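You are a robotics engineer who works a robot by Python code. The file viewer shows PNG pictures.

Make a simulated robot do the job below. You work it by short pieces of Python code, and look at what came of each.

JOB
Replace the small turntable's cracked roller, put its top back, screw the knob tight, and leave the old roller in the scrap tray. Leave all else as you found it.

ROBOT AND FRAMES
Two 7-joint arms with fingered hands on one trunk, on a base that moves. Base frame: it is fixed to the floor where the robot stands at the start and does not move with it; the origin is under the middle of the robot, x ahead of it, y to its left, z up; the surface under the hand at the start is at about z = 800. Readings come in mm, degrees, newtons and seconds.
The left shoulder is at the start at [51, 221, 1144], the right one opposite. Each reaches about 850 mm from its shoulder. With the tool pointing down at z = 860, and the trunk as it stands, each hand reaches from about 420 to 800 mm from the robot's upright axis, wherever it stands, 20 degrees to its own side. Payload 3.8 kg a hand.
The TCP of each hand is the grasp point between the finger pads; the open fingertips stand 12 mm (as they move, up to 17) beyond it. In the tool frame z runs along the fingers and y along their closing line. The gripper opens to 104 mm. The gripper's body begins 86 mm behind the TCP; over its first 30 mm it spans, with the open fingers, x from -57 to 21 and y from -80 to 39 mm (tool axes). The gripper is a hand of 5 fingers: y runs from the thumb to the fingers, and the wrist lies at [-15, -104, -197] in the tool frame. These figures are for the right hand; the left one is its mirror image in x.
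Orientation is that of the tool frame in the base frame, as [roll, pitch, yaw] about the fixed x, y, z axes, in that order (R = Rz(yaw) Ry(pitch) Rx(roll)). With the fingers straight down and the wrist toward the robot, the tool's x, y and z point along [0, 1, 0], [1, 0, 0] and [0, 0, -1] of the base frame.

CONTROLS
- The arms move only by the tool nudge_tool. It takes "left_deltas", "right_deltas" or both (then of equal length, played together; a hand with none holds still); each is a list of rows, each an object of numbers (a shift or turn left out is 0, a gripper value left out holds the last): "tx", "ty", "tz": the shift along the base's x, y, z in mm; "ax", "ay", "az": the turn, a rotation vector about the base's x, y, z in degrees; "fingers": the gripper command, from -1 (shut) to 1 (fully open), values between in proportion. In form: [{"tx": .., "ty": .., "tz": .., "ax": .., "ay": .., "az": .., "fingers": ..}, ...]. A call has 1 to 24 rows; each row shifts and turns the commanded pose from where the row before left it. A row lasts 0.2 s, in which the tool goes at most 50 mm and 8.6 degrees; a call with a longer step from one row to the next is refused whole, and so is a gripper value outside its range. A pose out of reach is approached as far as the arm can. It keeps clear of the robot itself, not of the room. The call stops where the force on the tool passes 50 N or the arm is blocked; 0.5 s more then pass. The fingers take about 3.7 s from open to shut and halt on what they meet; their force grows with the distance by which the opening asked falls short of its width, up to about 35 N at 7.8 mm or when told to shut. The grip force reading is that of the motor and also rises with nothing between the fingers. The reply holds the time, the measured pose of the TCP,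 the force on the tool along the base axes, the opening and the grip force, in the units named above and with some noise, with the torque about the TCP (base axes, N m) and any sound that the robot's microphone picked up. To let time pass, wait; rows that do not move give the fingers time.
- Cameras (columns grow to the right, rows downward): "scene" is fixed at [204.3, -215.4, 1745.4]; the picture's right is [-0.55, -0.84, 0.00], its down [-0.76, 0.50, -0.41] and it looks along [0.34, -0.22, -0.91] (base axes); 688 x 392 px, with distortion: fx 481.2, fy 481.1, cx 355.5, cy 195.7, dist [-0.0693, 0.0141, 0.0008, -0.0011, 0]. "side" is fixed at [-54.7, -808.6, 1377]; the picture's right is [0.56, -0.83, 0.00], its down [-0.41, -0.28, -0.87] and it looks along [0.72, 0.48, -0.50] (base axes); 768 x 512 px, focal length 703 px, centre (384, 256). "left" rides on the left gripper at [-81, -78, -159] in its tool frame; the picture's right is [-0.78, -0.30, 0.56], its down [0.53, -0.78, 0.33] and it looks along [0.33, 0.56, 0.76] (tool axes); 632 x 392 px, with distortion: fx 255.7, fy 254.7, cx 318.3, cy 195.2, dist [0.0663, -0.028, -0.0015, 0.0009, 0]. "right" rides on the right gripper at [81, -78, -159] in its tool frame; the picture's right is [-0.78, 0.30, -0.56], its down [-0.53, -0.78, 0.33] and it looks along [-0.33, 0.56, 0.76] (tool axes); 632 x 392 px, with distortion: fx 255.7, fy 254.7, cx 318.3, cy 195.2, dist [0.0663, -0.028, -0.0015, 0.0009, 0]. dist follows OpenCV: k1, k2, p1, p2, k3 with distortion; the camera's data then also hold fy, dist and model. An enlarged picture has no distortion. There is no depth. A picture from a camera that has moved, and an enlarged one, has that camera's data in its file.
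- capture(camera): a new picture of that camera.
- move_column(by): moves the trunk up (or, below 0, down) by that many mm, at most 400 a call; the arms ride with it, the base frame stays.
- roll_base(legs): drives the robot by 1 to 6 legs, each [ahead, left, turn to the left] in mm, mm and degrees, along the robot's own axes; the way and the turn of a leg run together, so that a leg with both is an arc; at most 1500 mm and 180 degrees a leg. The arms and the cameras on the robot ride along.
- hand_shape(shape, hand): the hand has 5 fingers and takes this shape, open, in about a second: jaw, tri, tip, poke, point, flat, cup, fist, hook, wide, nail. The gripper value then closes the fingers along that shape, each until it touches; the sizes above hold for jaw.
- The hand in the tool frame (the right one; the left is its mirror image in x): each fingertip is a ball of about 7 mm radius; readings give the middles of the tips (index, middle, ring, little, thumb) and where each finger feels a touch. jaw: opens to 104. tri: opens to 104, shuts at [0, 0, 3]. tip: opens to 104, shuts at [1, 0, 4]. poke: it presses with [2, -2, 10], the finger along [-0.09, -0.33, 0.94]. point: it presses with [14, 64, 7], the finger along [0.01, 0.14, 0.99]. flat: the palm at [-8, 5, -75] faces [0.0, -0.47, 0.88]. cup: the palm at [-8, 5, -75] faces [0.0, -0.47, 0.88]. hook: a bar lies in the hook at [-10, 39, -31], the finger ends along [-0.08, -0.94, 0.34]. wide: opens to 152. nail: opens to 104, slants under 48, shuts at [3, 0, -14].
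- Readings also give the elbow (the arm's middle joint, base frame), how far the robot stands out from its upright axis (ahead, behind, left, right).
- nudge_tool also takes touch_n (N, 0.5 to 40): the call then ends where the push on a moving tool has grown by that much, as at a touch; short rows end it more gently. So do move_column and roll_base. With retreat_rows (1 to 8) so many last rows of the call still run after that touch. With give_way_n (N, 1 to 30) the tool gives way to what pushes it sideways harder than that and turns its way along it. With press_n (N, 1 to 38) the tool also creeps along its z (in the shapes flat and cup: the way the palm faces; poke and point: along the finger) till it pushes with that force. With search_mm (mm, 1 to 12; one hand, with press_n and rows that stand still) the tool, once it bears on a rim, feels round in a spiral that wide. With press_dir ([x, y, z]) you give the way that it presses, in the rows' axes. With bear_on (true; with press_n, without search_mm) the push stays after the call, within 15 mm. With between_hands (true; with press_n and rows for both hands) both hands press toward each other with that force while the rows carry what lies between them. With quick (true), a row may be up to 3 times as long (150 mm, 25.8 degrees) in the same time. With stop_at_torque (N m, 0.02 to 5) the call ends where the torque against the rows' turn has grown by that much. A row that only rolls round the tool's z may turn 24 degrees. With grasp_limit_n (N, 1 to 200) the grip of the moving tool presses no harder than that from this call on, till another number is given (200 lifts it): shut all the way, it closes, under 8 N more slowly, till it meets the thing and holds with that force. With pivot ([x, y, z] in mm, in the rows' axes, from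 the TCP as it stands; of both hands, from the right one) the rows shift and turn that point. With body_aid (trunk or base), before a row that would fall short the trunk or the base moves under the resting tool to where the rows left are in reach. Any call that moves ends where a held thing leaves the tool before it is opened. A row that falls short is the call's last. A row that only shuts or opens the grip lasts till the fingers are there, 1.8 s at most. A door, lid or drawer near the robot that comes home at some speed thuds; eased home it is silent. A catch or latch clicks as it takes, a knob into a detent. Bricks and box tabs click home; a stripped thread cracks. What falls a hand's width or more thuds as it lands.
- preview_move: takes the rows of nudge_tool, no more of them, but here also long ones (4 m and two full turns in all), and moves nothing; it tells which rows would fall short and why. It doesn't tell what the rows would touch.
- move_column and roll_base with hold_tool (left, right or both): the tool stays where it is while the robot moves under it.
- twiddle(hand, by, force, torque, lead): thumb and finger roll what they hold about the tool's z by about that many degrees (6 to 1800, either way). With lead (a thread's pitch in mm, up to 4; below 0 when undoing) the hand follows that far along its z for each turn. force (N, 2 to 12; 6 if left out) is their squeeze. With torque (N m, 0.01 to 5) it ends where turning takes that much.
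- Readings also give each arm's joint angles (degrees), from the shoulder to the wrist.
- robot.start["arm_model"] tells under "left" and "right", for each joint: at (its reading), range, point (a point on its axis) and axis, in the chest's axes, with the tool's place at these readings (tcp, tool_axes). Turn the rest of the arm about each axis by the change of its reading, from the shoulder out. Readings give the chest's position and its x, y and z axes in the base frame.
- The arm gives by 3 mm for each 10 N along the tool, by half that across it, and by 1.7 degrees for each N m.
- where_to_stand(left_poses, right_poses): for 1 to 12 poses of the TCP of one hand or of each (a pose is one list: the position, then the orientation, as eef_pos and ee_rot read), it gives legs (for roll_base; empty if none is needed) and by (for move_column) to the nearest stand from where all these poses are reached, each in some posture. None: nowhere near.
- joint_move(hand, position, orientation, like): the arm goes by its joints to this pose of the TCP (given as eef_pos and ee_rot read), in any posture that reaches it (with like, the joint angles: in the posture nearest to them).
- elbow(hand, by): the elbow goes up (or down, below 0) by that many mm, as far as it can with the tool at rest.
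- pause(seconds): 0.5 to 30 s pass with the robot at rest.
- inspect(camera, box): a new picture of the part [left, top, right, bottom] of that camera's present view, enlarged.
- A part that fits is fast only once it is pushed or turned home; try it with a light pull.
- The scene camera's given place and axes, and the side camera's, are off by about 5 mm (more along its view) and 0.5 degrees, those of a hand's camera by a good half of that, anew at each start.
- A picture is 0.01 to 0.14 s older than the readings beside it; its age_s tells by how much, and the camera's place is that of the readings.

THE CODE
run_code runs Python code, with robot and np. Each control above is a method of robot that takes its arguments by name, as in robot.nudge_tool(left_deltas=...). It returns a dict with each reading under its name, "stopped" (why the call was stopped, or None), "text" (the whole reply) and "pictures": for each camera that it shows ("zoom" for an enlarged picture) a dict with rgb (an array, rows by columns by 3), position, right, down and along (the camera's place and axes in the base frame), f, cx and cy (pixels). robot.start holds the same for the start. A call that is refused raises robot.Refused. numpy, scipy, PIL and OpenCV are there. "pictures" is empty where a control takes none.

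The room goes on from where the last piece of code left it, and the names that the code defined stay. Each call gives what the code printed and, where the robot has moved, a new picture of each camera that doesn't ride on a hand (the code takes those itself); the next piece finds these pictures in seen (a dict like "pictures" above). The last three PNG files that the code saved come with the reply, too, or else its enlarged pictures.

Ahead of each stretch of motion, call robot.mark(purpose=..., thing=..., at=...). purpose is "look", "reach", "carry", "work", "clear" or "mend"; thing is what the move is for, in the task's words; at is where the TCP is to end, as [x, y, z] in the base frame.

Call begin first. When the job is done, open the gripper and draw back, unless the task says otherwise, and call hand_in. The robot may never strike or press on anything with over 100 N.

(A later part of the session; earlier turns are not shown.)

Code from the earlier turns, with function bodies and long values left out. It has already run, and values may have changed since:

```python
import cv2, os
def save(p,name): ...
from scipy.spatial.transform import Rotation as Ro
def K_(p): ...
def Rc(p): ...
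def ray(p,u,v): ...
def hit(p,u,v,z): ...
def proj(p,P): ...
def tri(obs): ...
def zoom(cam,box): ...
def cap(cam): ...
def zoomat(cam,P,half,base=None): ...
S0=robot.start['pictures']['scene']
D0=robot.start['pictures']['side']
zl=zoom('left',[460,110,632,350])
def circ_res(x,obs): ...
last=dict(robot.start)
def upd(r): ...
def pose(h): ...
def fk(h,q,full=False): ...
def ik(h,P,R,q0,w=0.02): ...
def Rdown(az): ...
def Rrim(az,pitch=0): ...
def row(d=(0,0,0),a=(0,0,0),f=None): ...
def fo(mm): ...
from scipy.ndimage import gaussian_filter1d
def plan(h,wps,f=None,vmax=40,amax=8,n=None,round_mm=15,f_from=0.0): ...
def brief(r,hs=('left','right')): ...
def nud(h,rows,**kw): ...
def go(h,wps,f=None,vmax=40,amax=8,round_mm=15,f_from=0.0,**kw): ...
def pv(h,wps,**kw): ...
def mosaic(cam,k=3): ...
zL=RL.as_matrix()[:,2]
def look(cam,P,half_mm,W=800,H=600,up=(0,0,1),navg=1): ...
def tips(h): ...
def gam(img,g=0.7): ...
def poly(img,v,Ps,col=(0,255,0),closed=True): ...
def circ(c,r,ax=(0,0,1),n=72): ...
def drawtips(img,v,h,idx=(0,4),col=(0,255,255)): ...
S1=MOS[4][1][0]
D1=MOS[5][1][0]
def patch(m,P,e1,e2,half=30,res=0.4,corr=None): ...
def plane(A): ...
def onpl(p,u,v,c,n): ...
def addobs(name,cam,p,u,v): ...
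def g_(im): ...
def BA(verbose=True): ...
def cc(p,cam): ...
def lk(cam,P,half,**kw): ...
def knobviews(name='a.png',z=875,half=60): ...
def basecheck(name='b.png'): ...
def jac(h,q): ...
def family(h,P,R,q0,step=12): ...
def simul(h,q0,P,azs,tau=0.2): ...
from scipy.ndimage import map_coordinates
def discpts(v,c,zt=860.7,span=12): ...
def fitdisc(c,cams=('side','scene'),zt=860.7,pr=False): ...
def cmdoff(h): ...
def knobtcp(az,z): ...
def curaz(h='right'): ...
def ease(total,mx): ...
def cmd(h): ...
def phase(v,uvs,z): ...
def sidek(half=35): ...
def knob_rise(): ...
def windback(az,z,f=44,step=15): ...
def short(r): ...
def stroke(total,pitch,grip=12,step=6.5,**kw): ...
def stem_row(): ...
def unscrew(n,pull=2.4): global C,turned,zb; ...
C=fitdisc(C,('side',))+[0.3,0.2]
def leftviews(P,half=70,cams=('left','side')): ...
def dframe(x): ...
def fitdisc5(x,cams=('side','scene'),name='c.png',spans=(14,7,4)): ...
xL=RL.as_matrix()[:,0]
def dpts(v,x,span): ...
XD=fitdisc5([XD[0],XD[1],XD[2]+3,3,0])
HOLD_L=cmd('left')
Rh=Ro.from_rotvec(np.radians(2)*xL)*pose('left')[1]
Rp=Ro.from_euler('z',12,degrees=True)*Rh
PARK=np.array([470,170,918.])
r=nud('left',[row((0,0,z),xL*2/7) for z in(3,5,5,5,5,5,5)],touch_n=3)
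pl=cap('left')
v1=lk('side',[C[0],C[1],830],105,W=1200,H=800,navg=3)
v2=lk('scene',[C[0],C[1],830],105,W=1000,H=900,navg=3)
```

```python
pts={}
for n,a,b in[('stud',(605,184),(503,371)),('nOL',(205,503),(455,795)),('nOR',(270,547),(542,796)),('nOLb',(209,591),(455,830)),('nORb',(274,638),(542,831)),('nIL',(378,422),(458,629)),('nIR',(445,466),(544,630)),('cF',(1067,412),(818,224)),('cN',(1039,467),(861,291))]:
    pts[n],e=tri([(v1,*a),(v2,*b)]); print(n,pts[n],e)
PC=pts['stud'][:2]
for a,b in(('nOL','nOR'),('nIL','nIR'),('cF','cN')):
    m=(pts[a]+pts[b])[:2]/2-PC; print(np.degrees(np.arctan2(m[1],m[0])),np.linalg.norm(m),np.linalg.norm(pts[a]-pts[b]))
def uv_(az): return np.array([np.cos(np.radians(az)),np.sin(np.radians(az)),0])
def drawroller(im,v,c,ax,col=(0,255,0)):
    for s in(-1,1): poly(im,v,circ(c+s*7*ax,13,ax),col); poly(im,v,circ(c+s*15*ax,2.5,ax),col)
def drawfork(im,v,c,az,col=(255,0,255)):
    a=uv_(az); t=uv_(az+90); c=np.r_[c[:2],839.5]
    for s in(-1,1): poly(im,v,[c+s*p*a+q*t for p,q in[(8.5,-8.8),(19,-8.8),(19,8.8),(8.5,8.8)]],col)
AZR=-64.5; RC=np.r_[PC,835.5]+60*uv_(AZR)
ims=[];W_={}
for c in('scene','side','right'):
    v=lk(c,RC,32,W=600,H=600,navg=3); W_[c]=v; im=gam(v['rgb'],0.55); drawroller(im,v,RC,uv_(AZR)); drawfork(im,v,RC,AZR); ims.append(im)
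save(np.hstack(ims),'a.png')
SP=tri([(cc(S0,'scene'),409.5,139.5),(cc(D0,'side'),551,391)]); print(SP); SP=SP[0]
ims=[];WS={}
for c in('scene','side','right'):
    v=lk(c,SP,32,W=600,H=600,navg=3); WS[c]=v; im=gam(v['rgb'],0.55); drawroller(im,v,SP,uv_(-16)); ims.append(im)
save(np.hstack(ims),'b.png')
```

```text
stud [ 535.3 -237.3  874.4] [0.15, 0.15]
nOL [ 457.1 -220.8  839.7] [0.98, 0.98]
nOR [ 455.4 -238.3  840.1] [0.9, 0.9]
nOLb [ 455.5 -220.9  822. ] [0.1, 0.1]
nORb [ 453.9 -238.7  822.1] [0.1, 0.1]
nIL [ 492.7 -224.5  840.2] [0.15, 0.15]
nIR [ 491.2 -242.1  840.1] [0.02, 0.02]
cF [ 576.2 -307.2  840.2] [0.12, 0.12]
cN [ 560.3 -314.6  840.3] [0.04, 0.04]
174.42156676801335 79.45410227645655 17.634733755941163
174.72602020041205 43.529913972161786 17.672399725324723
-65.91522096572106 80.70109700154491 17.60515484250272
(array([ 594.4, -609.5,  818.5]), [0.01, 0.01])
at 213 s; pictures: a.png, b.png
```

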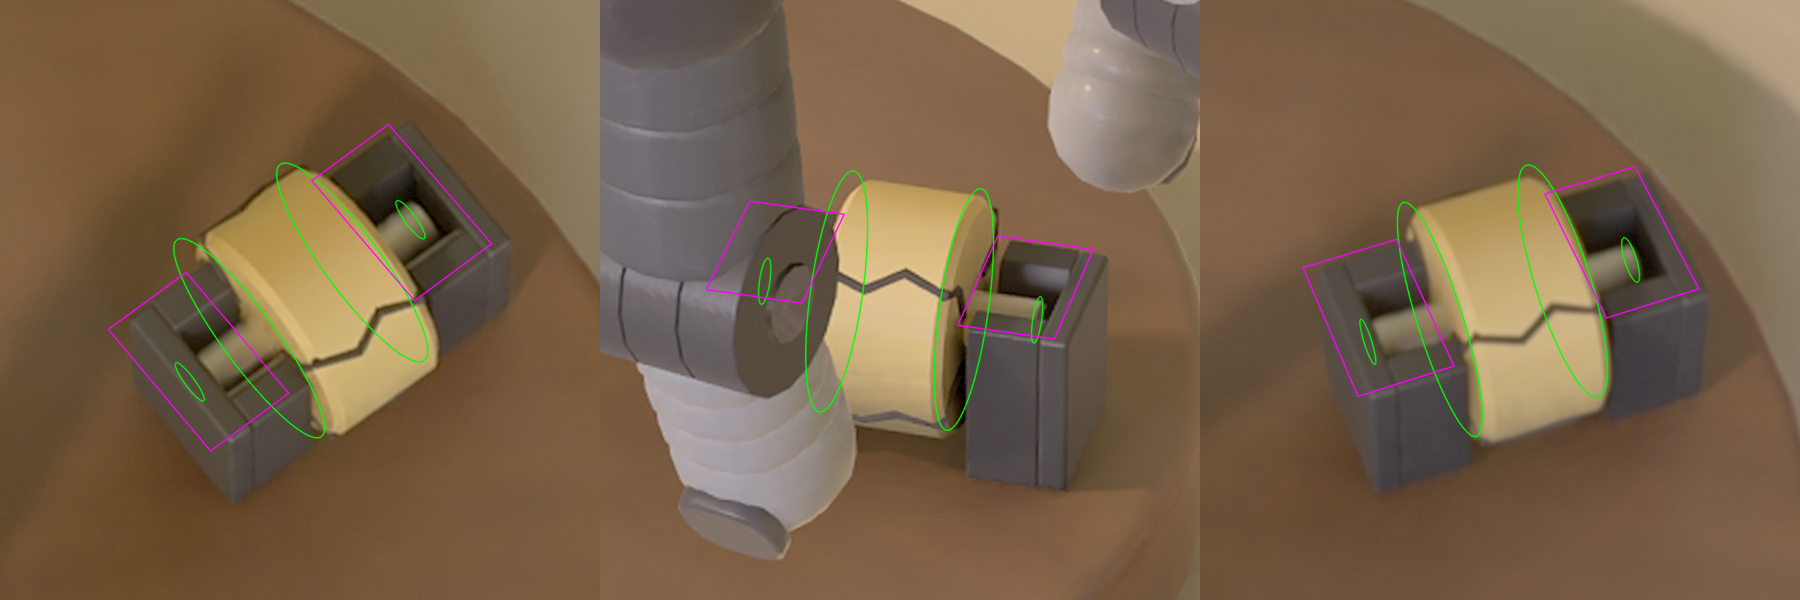

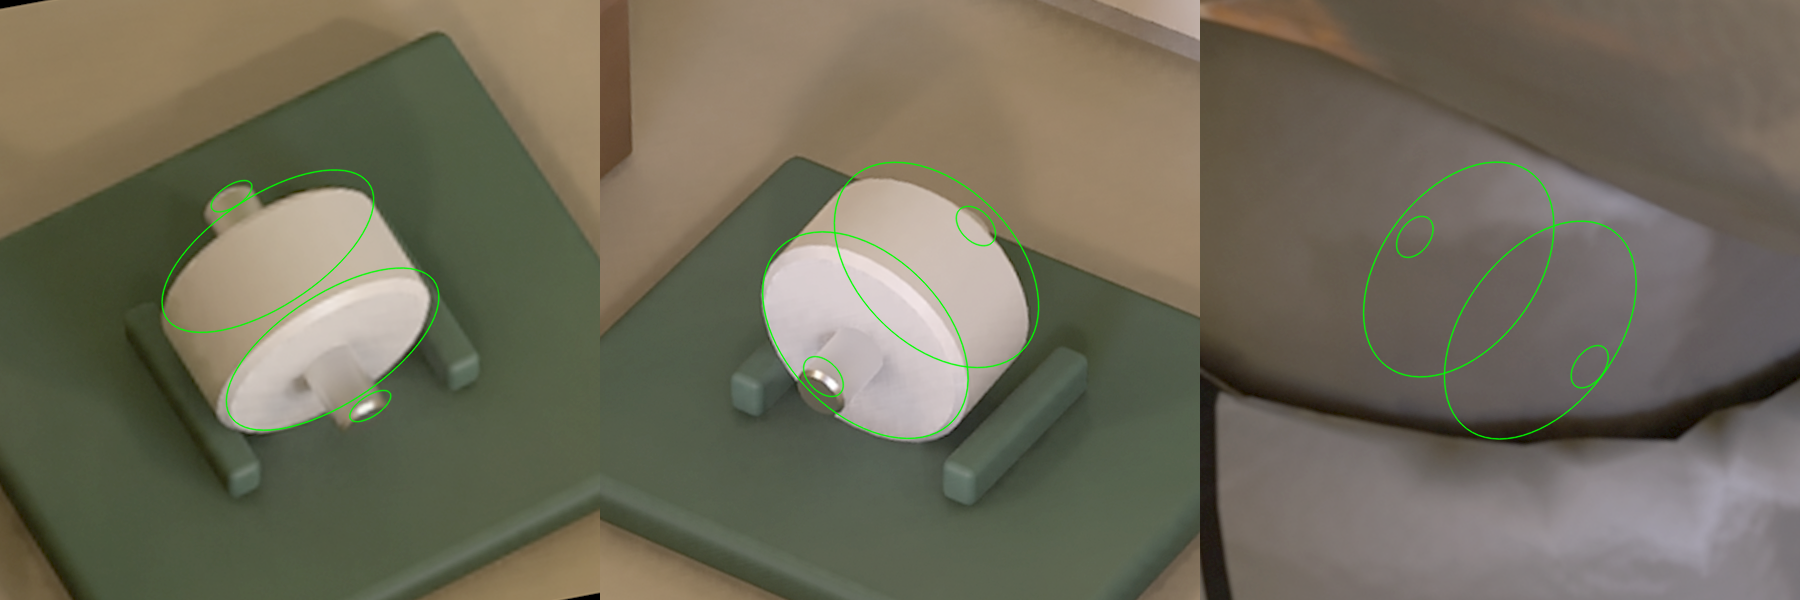

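```python
inn=(hit(W_['scene'],230,440,840.2)+hit(W_['scene'],131,318,840.2))/2; out=(pts['cF']+pts['cN'])/2; print(inn,out,(inn+out)/2,np.degrees(np.arctan2(*(out-inn)[1::-1])))
zlc=cc(zl,'left'); D1c=cc(D1,'side'); S1c=cc(S1,'scene')
TR=[tri([(zlc,*a),(D1c,*b),(S1c,*c)]) for a,b,c in[((139,177),(227,215),(117,252)),((240,151),(256,238),(171,239)),((262,240),(211,253),(177,273)),((146,256),(182,228),(119,287))]]
print(TR); TRC=np.mean([t[0] for t in TR],0); print(TRC)
print('anchovy sign',tri([(D1c,515,320),(S1c,386,131)]),tri([(D1c,512,340),(S1c,386,139)]),'holder',tri([(D1c,497,376),(S1c,389,157)]),tri([(D1c,531,358),(S1c,385,137)]))
AZR=-65.6; RC=np.array([560.7,-294.2,835.7]); AZG=AZR+90
robot.mark(purpose='reach',thing='cracked roller',at=[RC[0],RC[1],840])
r=upd(robot.hand_shape(shape='tip',hand='right'))
OFFT=np.array([0.2,-1.0,0])
T=np.r_[RC[:2],868]-Rdown(AZG).apply(OFFT); co=cmdoff('right')
go('right',[(np.r_[T[:2]+[-10,-10],910]-co,Rdown(AZG)),(T-co,None)],f=fo(42),vmax=20)
print(T,cmd('right'))
def drawfork(im,v,c,az,col=(255,0,255)):
    a=uv_(az); t=uv_(az+90); c=np.r_[c[:2],840.2]
    for s in(-1,1): poly(im,v,[c+s*p*a+q*t for p,q in[(8,-8.8),(18.2,-8.8),(18.2,8.8),(8,8.8)]],col)
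def rviews(P,half=45,roller=None,fork=True,cams=('right','side','scene'),name='a.png',S=650):
    ims=[]
    for c in cams:
        v=lk(c,P,half,W=S,H=S,navg=3); W_[c]=v; im=gam(v['rgb'],0.6); drawtips(im,v,'right')
        if roller is not None: drawroller(im,v,roller[0],uv_(roller[1]))
        if fork: drawfork(im,v,RC,AZR)
        ims.append(im)
    save(np.hstack(ims),name)
rviews(RC+[0,0,14],roller=(RC,AZR))
```

```text
[ 553.4 -276.7  840.2] [ 568.3 -310.9  840.3] [ 560.8 -293.8  840.2] -66.51077267293418
[(array([699.9,  32.2, 831.1]), [1.69, 1.36, 0.94]), (array([664.2, -71.1, 833.4]), [0.26, 0.07, 0.33]), (array([586.8, -50.5, 837.1]), [3.98, 1.99, 5.78]), (array([623.5,  56.2, 834.2]), [4.29, 2.08, 6.25])]
[643.6  -8.3 833.9]
anchovy sign (array([ 606.6, -549.8,  891.2]), [0.06, 0.06]) (array([ 603.8, -549.8,  863.2]), [0.2, 0.2]) holder (array([ 581.7, -545. ,  821. ]), [0.66, 0.66]) (array([ 627.6, -566.4,  826.3]), [2.14, 2.14])
t 216.4 stopped: None
right [561.6, -294.6, 869.0] [180.0, 0.1, 114.2] F [-0.5, 0.7, 0.3] T [-0.01, 0.02, -0.02] w 42.6 gf 0.1 
  tips [[-0.8, 27.4, 3.9], [-9.6, -4.2, -47.8], [-25.8, -6.8, -57.1], [-36.7, -7.9, -61.6], [0.3, -28.6, 2.3]] 
  q [-45.7, 122.1, 30.1, 99.8, 99.6, -23.4, 8.3] elb [201.5, -458.1, 1223.6]
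  > left_touch: [[-6.8, 8.9, 3.7], [10.0, 8.7, 3.7], [26.7, 7.7, 2.1], -, [-0.6, -4.5, 0.5]]
  > right joints allow a turn about the tool's z of: [0.0, 0.0]
[ 561.7 -294.   868. ] [ 561.5 -293.8  867.5]
at 216 s; pictures: scene, side, a.png
```

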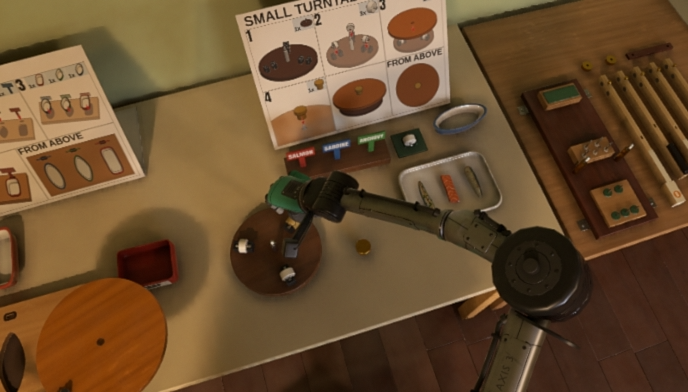

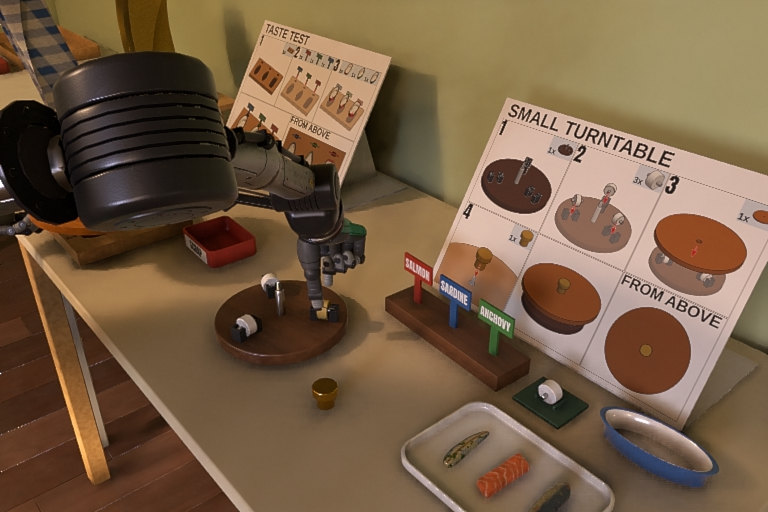

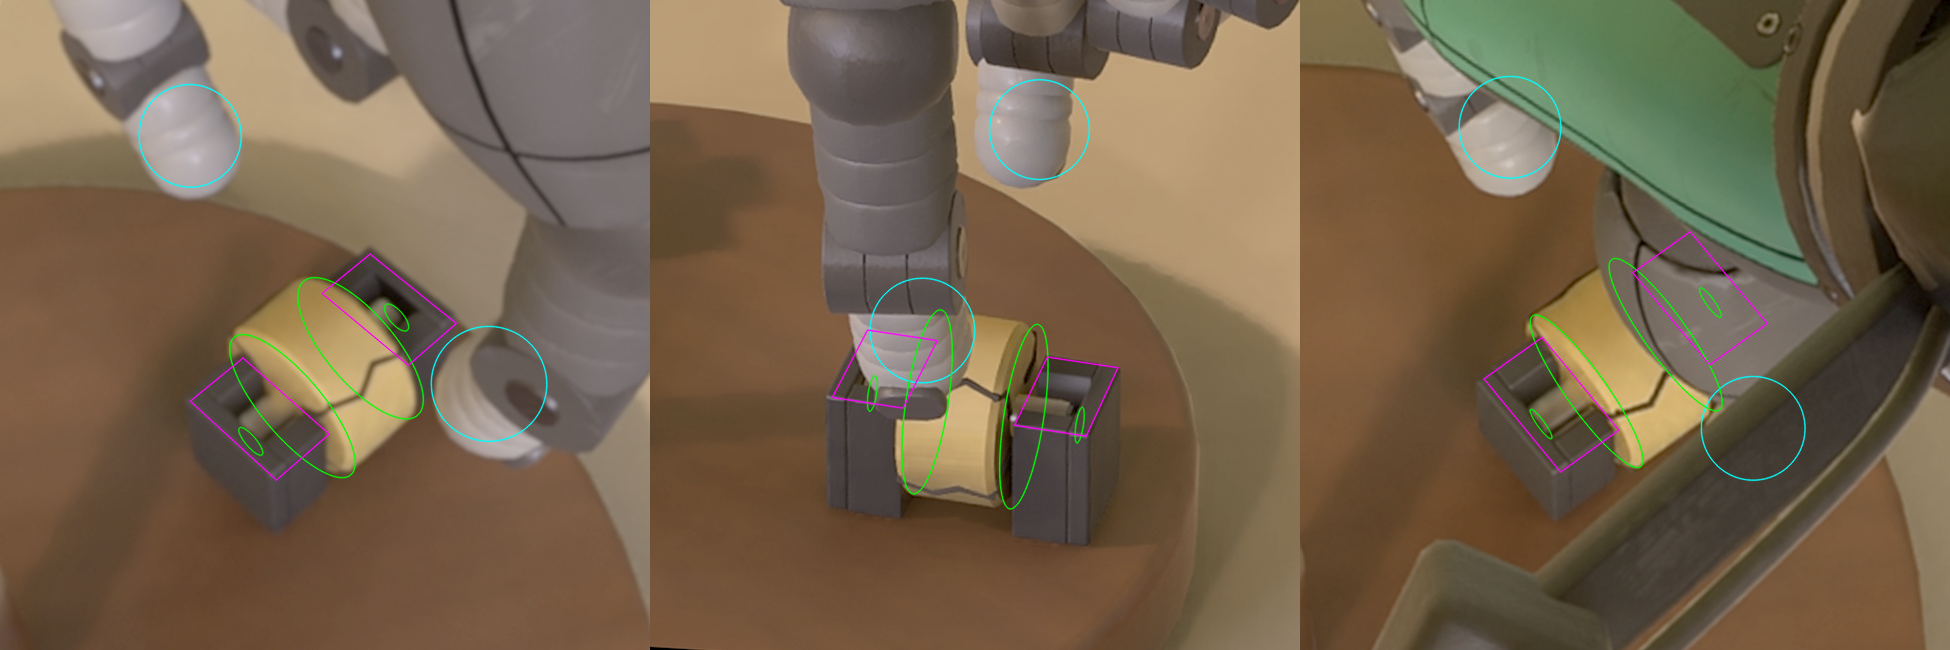

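```python
r=nud('right',[row((0,0,z)) for z in(-5,-8,-8,-5,-2.5)]+[row(f=-1),row()],grasp_limit_n=9)
GR=cmd('right'); print(GR)
rviews(RC+[0,0,5],half=35,name='a.png')
if r['right_grip_width']>17:
    robot.mark(purpose='carry',thing='cracked roller',at=[644,-8,822])
    r=nud('right',[row((0,0,z)) for z in(2,4,5,5,5,5)],touch_n=3)
    rviews(RC+[0,0,14],name='b.png')
```

```text
t 220.5 stopped: None
right [560.1, -293.4, 838.8] [179.9, 0.1, 114.2] F [1.9, -0.3, 0.3] T [0.0, -0.03, 0.02] w 23.2 gf 9.2 
  tips [[0.9, 17.4, 3.9], [-8.0, -2.9, -57.7], [-25.3, -6.4, -64.9], [-37.0, -5.9, -69.9], [0.3, -17.1, 2.0]] 
  q [-49.8, 124.1, 29.1, 98.4, 97.1, -18.7, 10.9] elb [210.9, -456.0, 1215.6]
  > left_mean force: [0.02, 0.16, -3.2]
  > left_touch: [[-6.9, 8.7, 3.7], [10.4, 8.6, 2.8], [27.1, 7.6, 2.1], -, [-1.2, -4.2, -0.3]]
  > right_mean force: [1.0, 0.13, -0.17]
  > right_touch: [[1.2, 13.3, 3.5], -, -, -, [0.8, -11.4, 1.9]]
  > right joints allow a turn about the tool's z of: [0.0, 0.0]
[ 562.1 -293.6  840.1]
t 222.1 stopped: None
right [563.2, -294.8, 865.7] [179.9, 0.1, 114.2] F [-0.6, 0.2, -0.1] T [-0.01, -0.03, -0.01] w 23.2 gf 9.1 
  tips [[0.7, 16.3, 3.8], [-8.4, -2.1, -58.7], [-25.2, -5.7, -64.8], [-36.5, -5.7, -70.2], [0.3, -17.1, 2.0]] 
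  q [-46.7, 122.5, 30.4, 99.2, 99.6, -22.7, 8.3] elb [205.9, -456.9, 1221.2]
  > left_touch: [[-7.2, 9.2, 3.9], [9.8, 8.5, 3.4], [27.0, 8.6, 2.3], -, [-1.5, -3.8, -0.3]]
  > right_touch: [[1.2, 13.3, 3.5], -, -, -, [0.8, -11.4, 2.5]]
  > right joints allow a turn about the tool's z of: [0.0, 0.0]
at 222 s; pictures: scene, side, a.png, b.png
```

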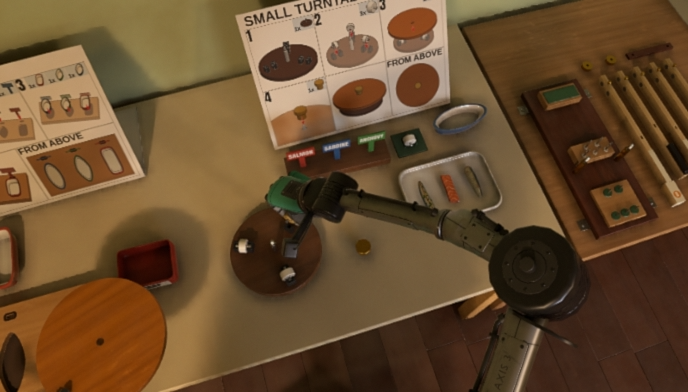

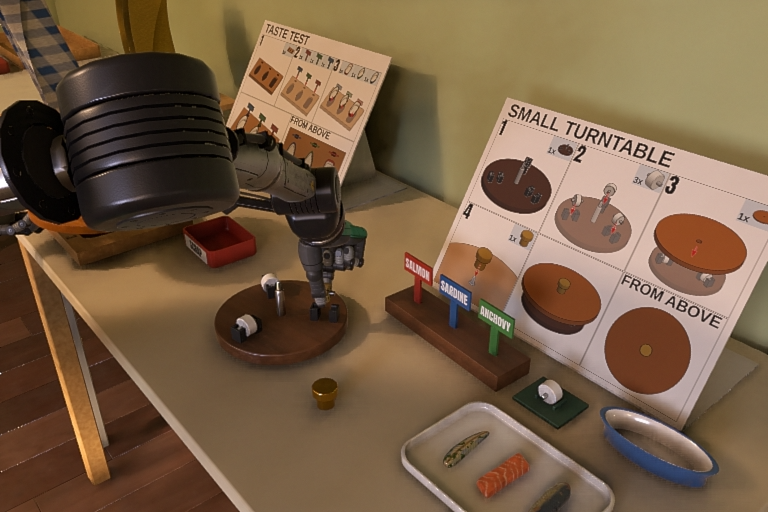

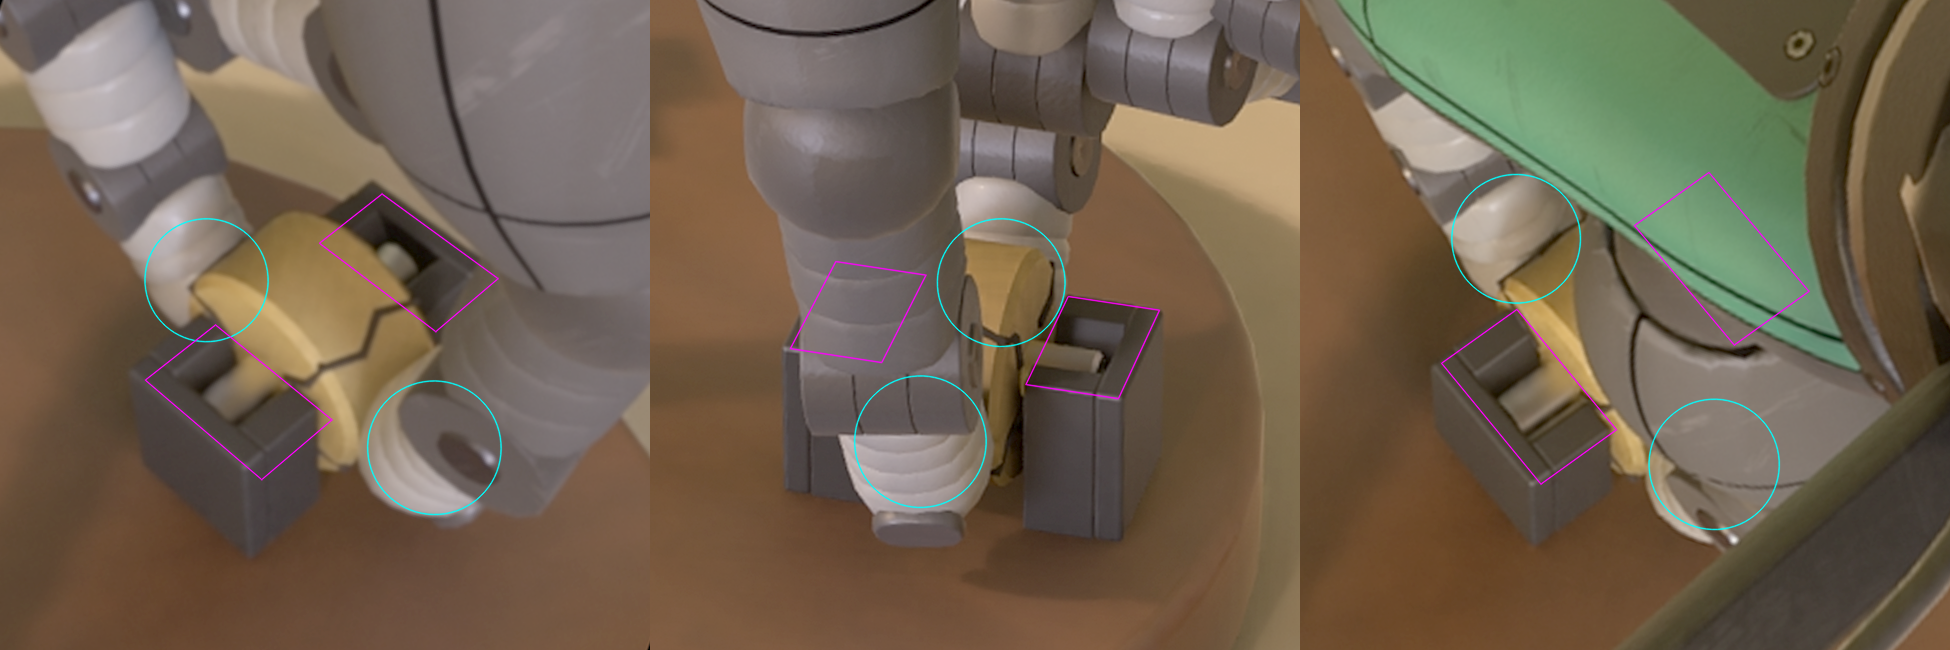

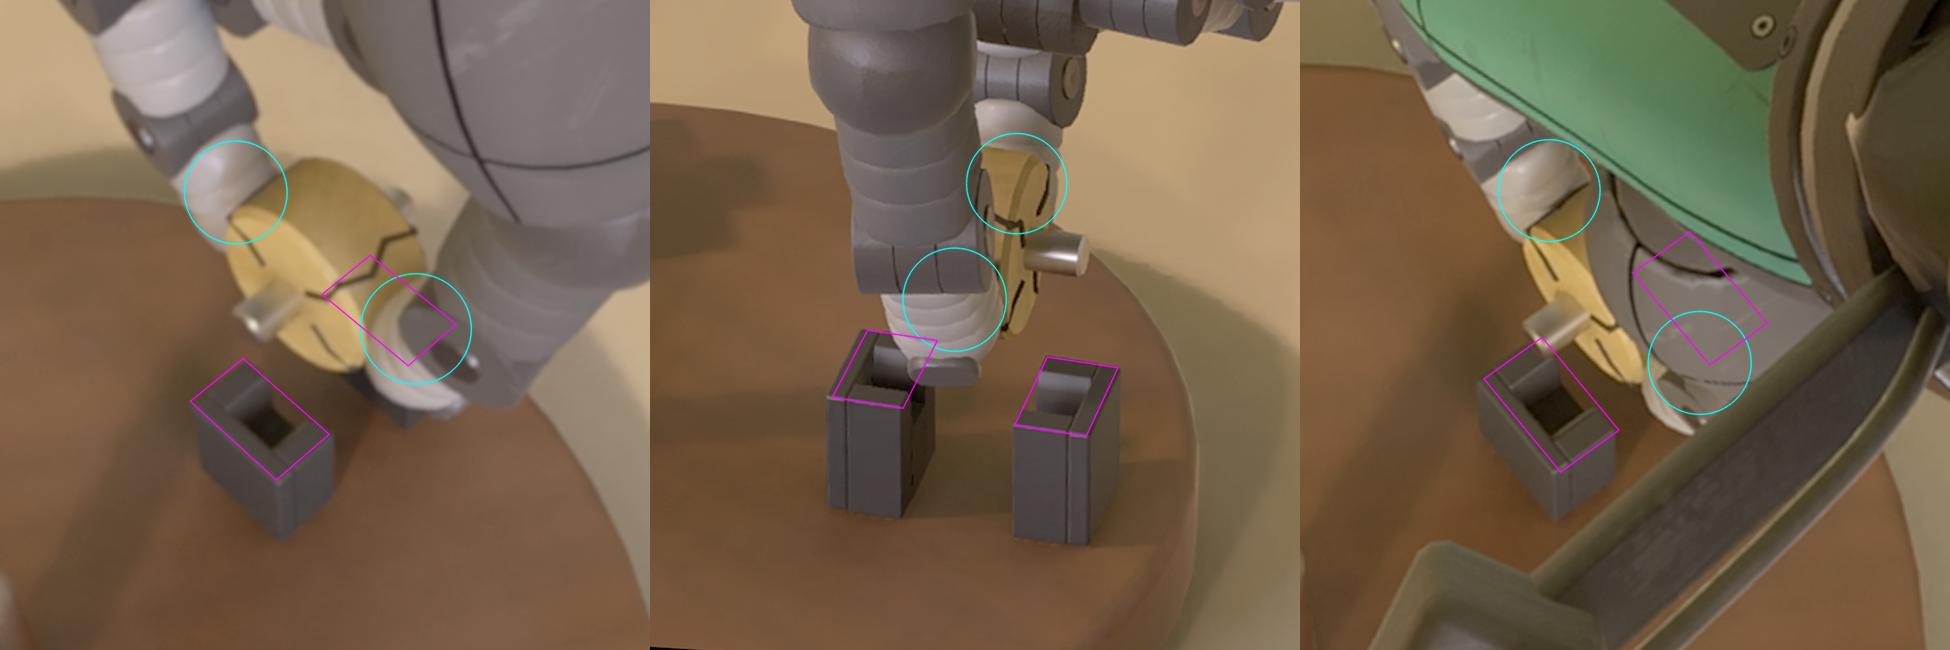

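```python
REF=dict(W_); LIFT=cmd('right'); print(LIFT); REFZ=zoom('right',[250,170,370,300])
XD=fitdisc5([517,95,921,0,0],name=None)
DP=np.array([647,-15.]); co=cmdoff('right')
wps=[([565,-285,912],Rdown(30)),([DP[0]-2,DP[1]-15,900],Rdown(68)),([DP[0],DP[1],829],None)]
pv('right',wps,vmax=34)
if np.linalg.norm(XD[:2]-[637,31])>125:
    robot.mark(purpose='carry',thing='cracked roller',at=[DP[0],DP[1],821])
    go('right',wps,vmax=34)
    r=nud('right',[row((0,0,-2))]*6,touch_n=1.8)
    rviews([DP[0],DP[1],825],half=75,fork=False)
```

```text
[ 562.2 -293.9  866.2]
disc [517.5  91.4 929.7  -0.8   2.1] [0, 85] 0.13 far side up by 0.1 deg; +x(tool) side up by 2.2
13 right hand would fall short: row 8, 9, 10, 11, 12, 13 (row 8: joint 1, 2 at its end (1 is at the shoulder); short by 6.0 mm and 1.0 degrees; another posture of the arm reaches the last pose; with body_aid the robot looks for a place from which the rows are in reach)
right fingertips at the last pose, as now bent (base frame): [[651.0, 2.0, 825.0], [653.0, -19.0, 888.0], [667.0, -28.0, 894.0], [678.0, -33.0, 900.0], [639.0, -30.0, 827.0]]
t 224.4 stopped: None
right [621.2, -105.8, 904.1] [-179.9, 0.2, 146.8] F [0.8, -0.5, 0.1] T [0.0, 0.01, 0.01] w 23.2 gf 8.9 
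  tips [[0.7, 16.3, 3.8], [-8.4, -2.1, -58.7], [-25.2, -5.7, -64.8], [-36.5, -5.7, -70.2], [0.3, -17.1, 2.0]] 
  q [-66.6, 146.6, 58.3, 75.6, 129.5, -38.3, -33.8] elb [303.1, -363.5, 1196.0]
  > left_touch: [[-6.9, 8.1, 3.2], [10.6, 8.8, 3.9], [27.4, 7.5, 1.9], -, [-0.9, -3.8, 0.3]]
  > right_touch: [[0.4, 13.5, 2.7], -, -, -, [0.3, -11.7, 2.2]]
  > right hand out of reach, approached as far as the arm can: row 8 (row 8: joint 1, 2 at its end (1 is at the shoulder); short by 7.0 mm and 1.0 degrees)
  > right joints allow a turn about the tool's z of: [10.0, 0.0]
t 226.3 stopped: None
right [617.3, -106.4, 892.3] [-179.9, 0.1, 146.8] F [0.0, 0.3, -0.3] T [0.03, 0.0, -0.04] w 23.2 gf 9.0 
  tips [[0.7, 16.3, 3.8], [-8.4, -2.1, -58.7], [-25.2, -5.7, -64.8], [-36.5, -5.7, -70.2], [0.3, -17.1, 2.0]] 
  q [-67.3, 146.3, 57.8, 76.4, 129.0, -36.8, -33.6] elb [301.4, -362.4, 1193.4]
  > left_touch: [[-4.2, 11.1, 3.9], [9.2, 8.6, 3.9], [25.8, 7.3, 1.1], -, [0.8, -3.0, -0.5]]
  > right_touch: [[1.3, 12.6, 2.5], -, -, -, [0.4, -12.5, 2.1]]
  > right joints allow a turn about the tool's z of: [10.0, 0.0]
at 226 s; pictures: scene, side, a.png
```

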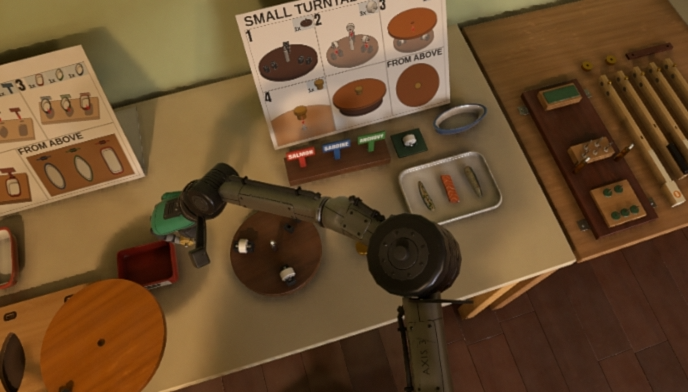

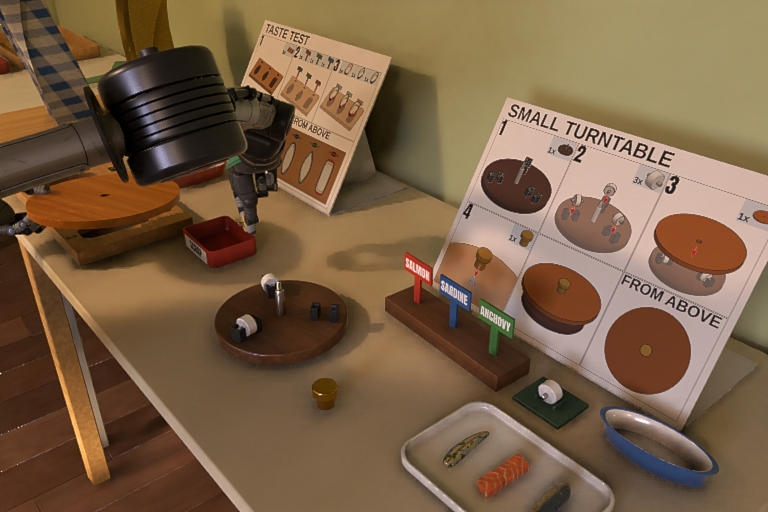

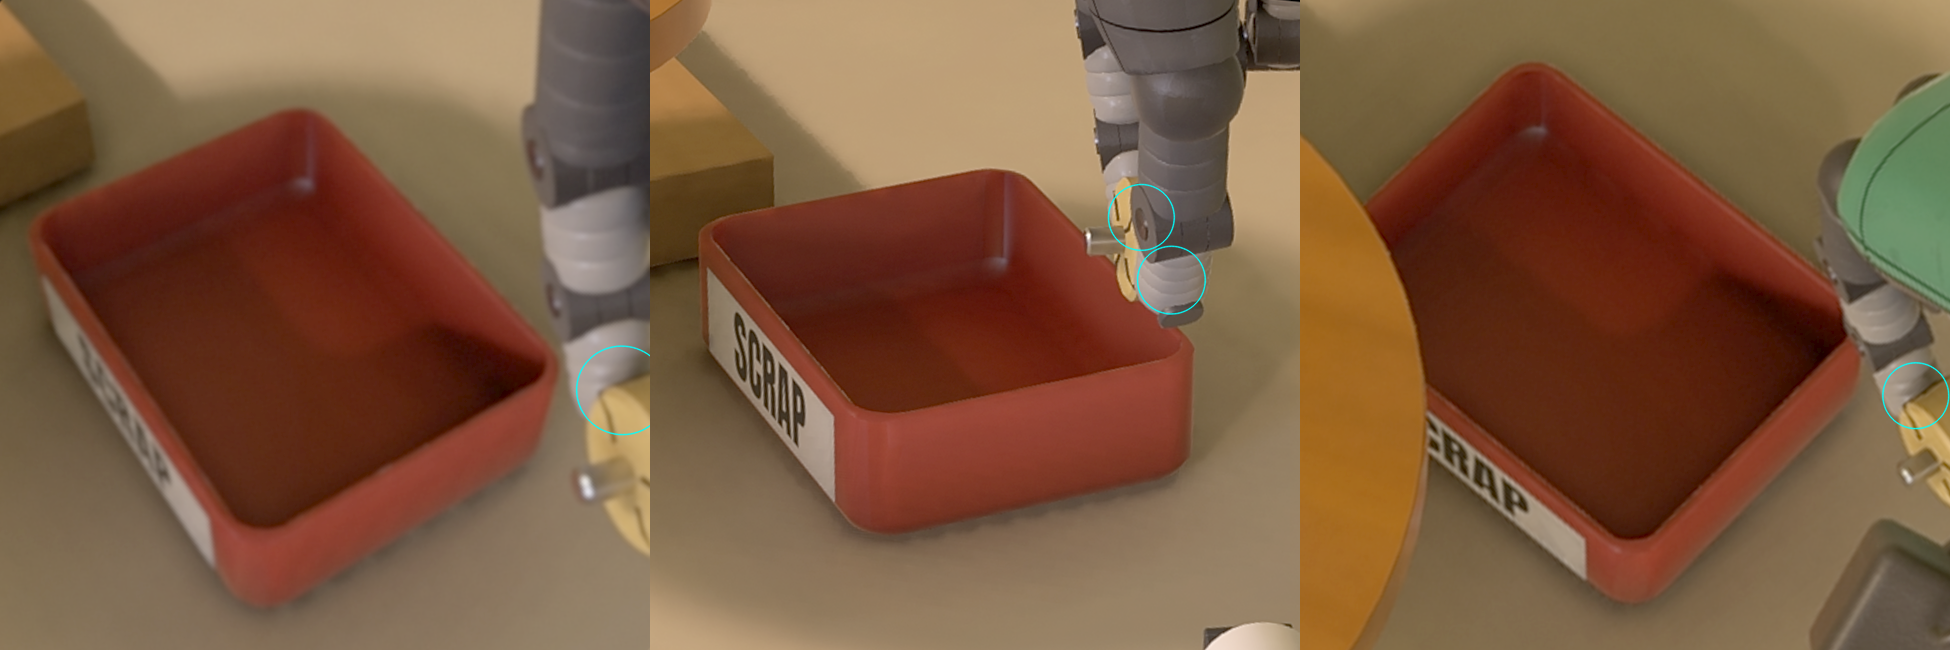

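```python
print(last['robot x, y, heading'],last['chest position'],last['left_eef_pos'],last['stands out'])
B0=np.r_[last['robot x, y, heading'][:2],0]
def Rlean(az,t): return Ro.from_rotvec(np.radians(-t)*uv_(az+90))*Rdown(az)
print(Rlean(65,15).as_matrix()[:,2])
DP=np.array([641,-15.])
for th in(8,9,10):
    Z=Ro.from_euler('z',-th,degrees=True); print(th,'TCP after turn',Z.inv().apply(pose('right')[0]-B0)+B0,'left',Z.inv().apply(pose('left')[0]-B0)+B0)
    for t in(12,18,24):
        w=[(Z.apply(np.r_[DP,870]-B0)+B0,Z*Rlean(66,t*0.7)),(Z.apply(np.r_[DP,817]-B0)+B0,Z*Rlean(66,t))]
        print('  ',t,robot.preview_move(right_deltas=plan('right',w,vmax=12,amax=4))['text'].split('\n')[0][:150])
print([tri([(W_['right'],*a),(W_['side'],*b)]) for a,b in[((305,185),(350,264)),((305,109),(355,169)),((556,358),(541,345)),((262,531),(225,413)),((31,225),(52,226))]])
```

```text
[1.2, -1.5, 0.0] [12.4, 1.0, 1150.3] [470.9, 172.3, 921.4] [682.0, 316.0, 498.0, 441.0]
[ 0.1  0.2 -1. ]
8 TCP after turn [625.9 -19.6 892.3] left [442.1 236.  921.4]
   12 right hand would fall short: row 1, 3, 4, 5, 6, 8 (row 1: joint 1, 2 at its end (1 is at the shoulder); short by 7.0 mm and 2.0 degrees; another postu
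   18 right hand would fall short: row 4, 5, 6, 7, 8, 9 (row 4: joint 1, 2 at its end (1 is at the shoulder); short by 9.0 mm and 3.0 degrees; another postu
   24 right hand would fall short: row 5, 6, 7, 8, 9, 10 (row 5: joint 1, 2, 5 at its end (1 is at the shoulder); short by 9.0 mm and 3.0 degrees; another p
9 TCP after turn [626.1  -8.7 892.3] left [437.9 243.6 921.4]
   12 right hand would fall short: row 4, 5, 6, 7, 8 (row 4: joint 1, 2 at its end (1 is at the shoulder); short by 12.0 mm and 1.0 degrees; another posture
   18 right hand would fall short: row 4, 5, 6, 7, 8, 9 (row 4: joint 1, 2, 5 at its end (1 is at the shoulder); short by 5.0 mm and 1.0 degrees; another po
   24 right hand would fall short: row 5, 6, 7, 8, 9, 10 (row 5: joint 1, 5 at its end (1 is at the shoulder); short by 9.0 mm and 3.0 degrees; another post
10 TCP after turn [626.2   2.2 892.3] left [433.6 251.2 921.4]
   12 right hand would fall short: row 5, 6, 7, 8, 9 (row 5: joint 1, 2, 5 at its end (1 is at the shoulder); short by 5.0 mm and 0.0 degrees; another postu
   18 right hand would fall short: row 4, 5, 6, 7, 8, 9 (row 4: joint 1, 5 at its end (1 is at the shoulder); short by 3.0 mm and 1.0 degrees; another postu
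   24 right hand would fall short: row 5, 6, 7, 8, 9, 10 (row 5: joint 1, 5 at its end (1 is at the shoulder); short by 10.0 mm and 4.0 degrees; another pos
[(array([692.7,  28.1, 808.9]), [0.48, 0.48]), (array([696.1,  30.3, 832.6]), [0.62, 0.62]), (array([668.3, -63.8, 831.1]), [0.7, 0.7]), (array([594. , -41.6, 831.8]), [0.02, 0.02]), (array([622.5,  54.9, 832.7]), [0.23, 0.23])]
at 226 s; pictures: scene, side
```

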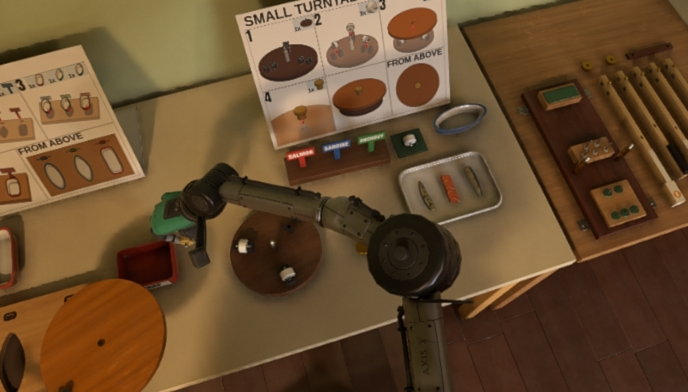

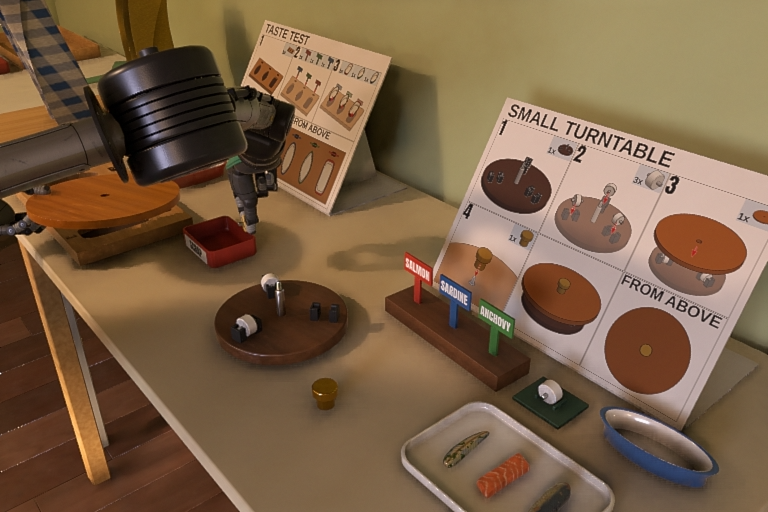

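```python
DP=np.array([642,-10.])
def okpv(h,rows):
    t=robot.preview_move(**{h+'_deltas':rows})['text'].split('\n')[0]; return t.startswith('every'),t[:130]
for ah,lf,th in[(0,0,13),(0,0,16),(25,0,10),(25,0,12),(45,0,9),(45,0,11),(60,0,9)]:
    Z=Ro.from_euler('z',-th,degrees=True); sh=ah*uv_(th/2)+lf*uv_(90+th/2)
    print((ah,lf,th),'TCP after',Z.inv().apply(pose('right')[0]-B0)+B0+sh)
    for az,t in[(66,0),(66,8),(55,0)]:
        w=[(Z.apply(np.r_[DP,868]-B0-sh)+B0,Z*Rlean(az,t)),(Z.apply(np.r_[DP,820]-B0-sh)+B0,None)]
        print('  ',az,t,okpv('right',plan('right',w,vmax=12,amax=4))[1])
```

```text
(0, 0, 13) TCP after [625.1  34.9 892.3]
   66 0 right hand would fall short: row 8, 9 (row 8: joint 1, 2 at its end (1 is at the shoulder); short by 11.0 mm and 0.0 degrees; anot
   66 8 right hand would fall short: row 9 (row 9: joint 1, 5 at its end (1 is at the shoulder); short by 13.0 mm and 0.0 degrees; another
   55 0 right hand would fall short: row 10 (row 10: joint 1, 2 at its end (1 is at the shoulder); short by 7.0 mm and 0.0 degrees; anothe
(0, 0, 16) TCP after [622.3  67.5 892.3]
   66 0 every row is in reach
   66 8 right hand would fall short: row 12 (row 12: joint 1, 5 at its end (1 is at the shoulder); short by 7.0 mm and 0.0 degrees; anothe
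   55 0 every row is in reach
(25, 0, 10) TCP after [651.1   4.4 892.3]
   66 0 right hand would fall short: row 5, 6, 7 (row 5: joint 1, 2 at its end (1 is at the shoulder); short by 8.0 mm and 0.0 degrees; an
   66 8 right hand would fall short: row 7 (row 7: joint 1, 2, 5 at its end (1 is at the shoulder); short by 8.0 mm and 0.0 degrees; anoth
   55 0 right hand would fall short: row 7 (row 7: joint 1, 2 at its end (1 is at the shoulder); short by 12.0 mm and 0.0 degrees; another
(25, 0, 12) TCP after [650.5  26.6 892.3]
   66 0 every row is in reach
   66 8 every row is in reach
   55 0 every row is in reach
(45, 0, 9) TCP after [671.   -5.2 892.3]
   66 0 right hand would fall short: row 8 (row 8: joint 1, 2 at its end (1 is at the shoulder); short by 12.0 mm and 0.0 degrees; another
   66 8 every row is in reach
   55 0 right hand would fall short: row 9 (row 9: joint 1, 2 at its end (1 is at the shoulder); short by 4.0 mm and 0.0 degrees; another 
(45, 0, 11) TCP after [670.8  17.4 892.3]
   66 0 every row is in reach
   66 8 every row is in reach
   55 0 every row is in reach
(60, 0, 9) TCP after [685.9  -4.  892.3]
   66 0 every row is in reach
   66 8 every row is in reach
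   55 0 every row is in reach
at 226 s; pictures: scene, side
```

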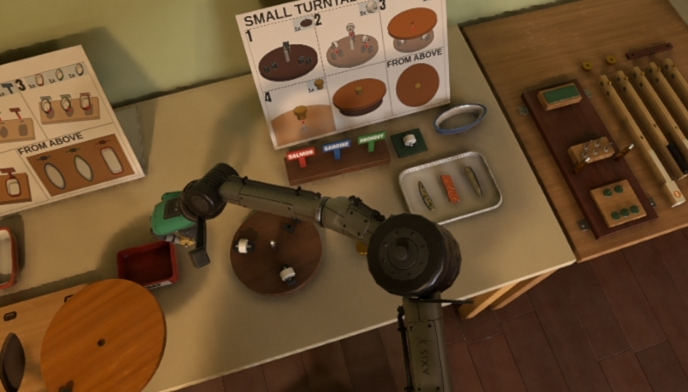

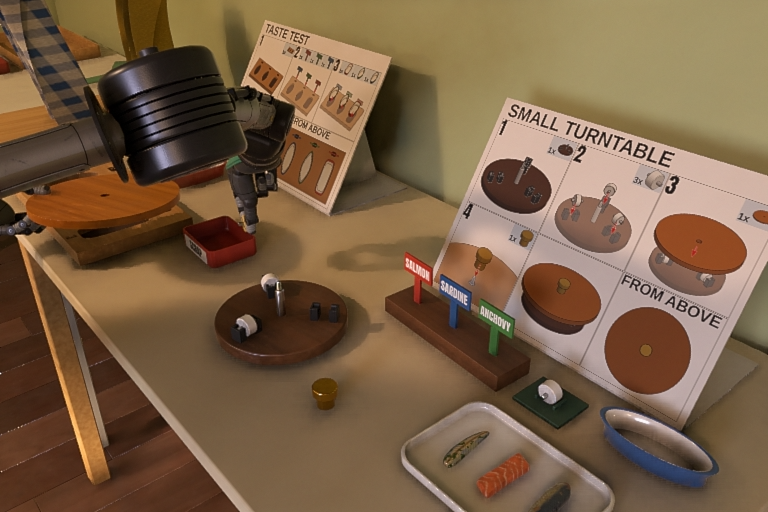

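```python
ah,th=30,12.5; Z=Ro.from_euler('z',-th,degrees=True); sh=ah*uv_(th/2)
def X_(P): return Z.apply(np.array(P,float)-B0-sh)+B0
Rb=Ro.from_euler('z',6,degrees=True)*Rh; Pb=np.r_[PC,0]-88*uv_(-64)
o1=okpv('left',plan('left',[(X_(Pb+[0,0,905]),Z*Rb),(X_(Pb+[0,0,858]),Z*Rrim(-64)),(X_(Pb+[0,0,861]-70*uv_(-64)),None)])); print(o1)
o2=okpv('right',plan('right',[(X_([640,-20,900]),Z*Rdown(66)),(X_([560,-480,960]),Z*Rdown(74)),(X_([594,-609,900]),None),(X_([594,-609,820]),None)],vmax=45)); print(o2)
def gochk(h,wps,**kw):
    pk={k:kw[k] for k in('f','vmax','amax','round_mm','f_from') if k in kw}; ok,t=okpv(h,plan(h,wps,**pk))
    assert ok,t
    return go(h,wps,**kw)
if o1[0] and o2[0]:
    robot.mark(purpose='carry',thing='cracked roller',at=[DP[0],DP[1],824])
    r=upd(robot.roll_base(legs=[[ah,0,th]])); brief(r); print(r['robot x, y, heading'])
    rviews([DP[0],DP[1],845],half=85,fork=False)
```

```text
(True, 'every row is in reach')
(False, 'right hand would fall short: row 15, 16, 17, 18 (row 15: joint 1, 5 at its end (1 is at the shoulder); short by 45.0 mm and 0.0 de')
at 226 s; pictures: scene, side
```

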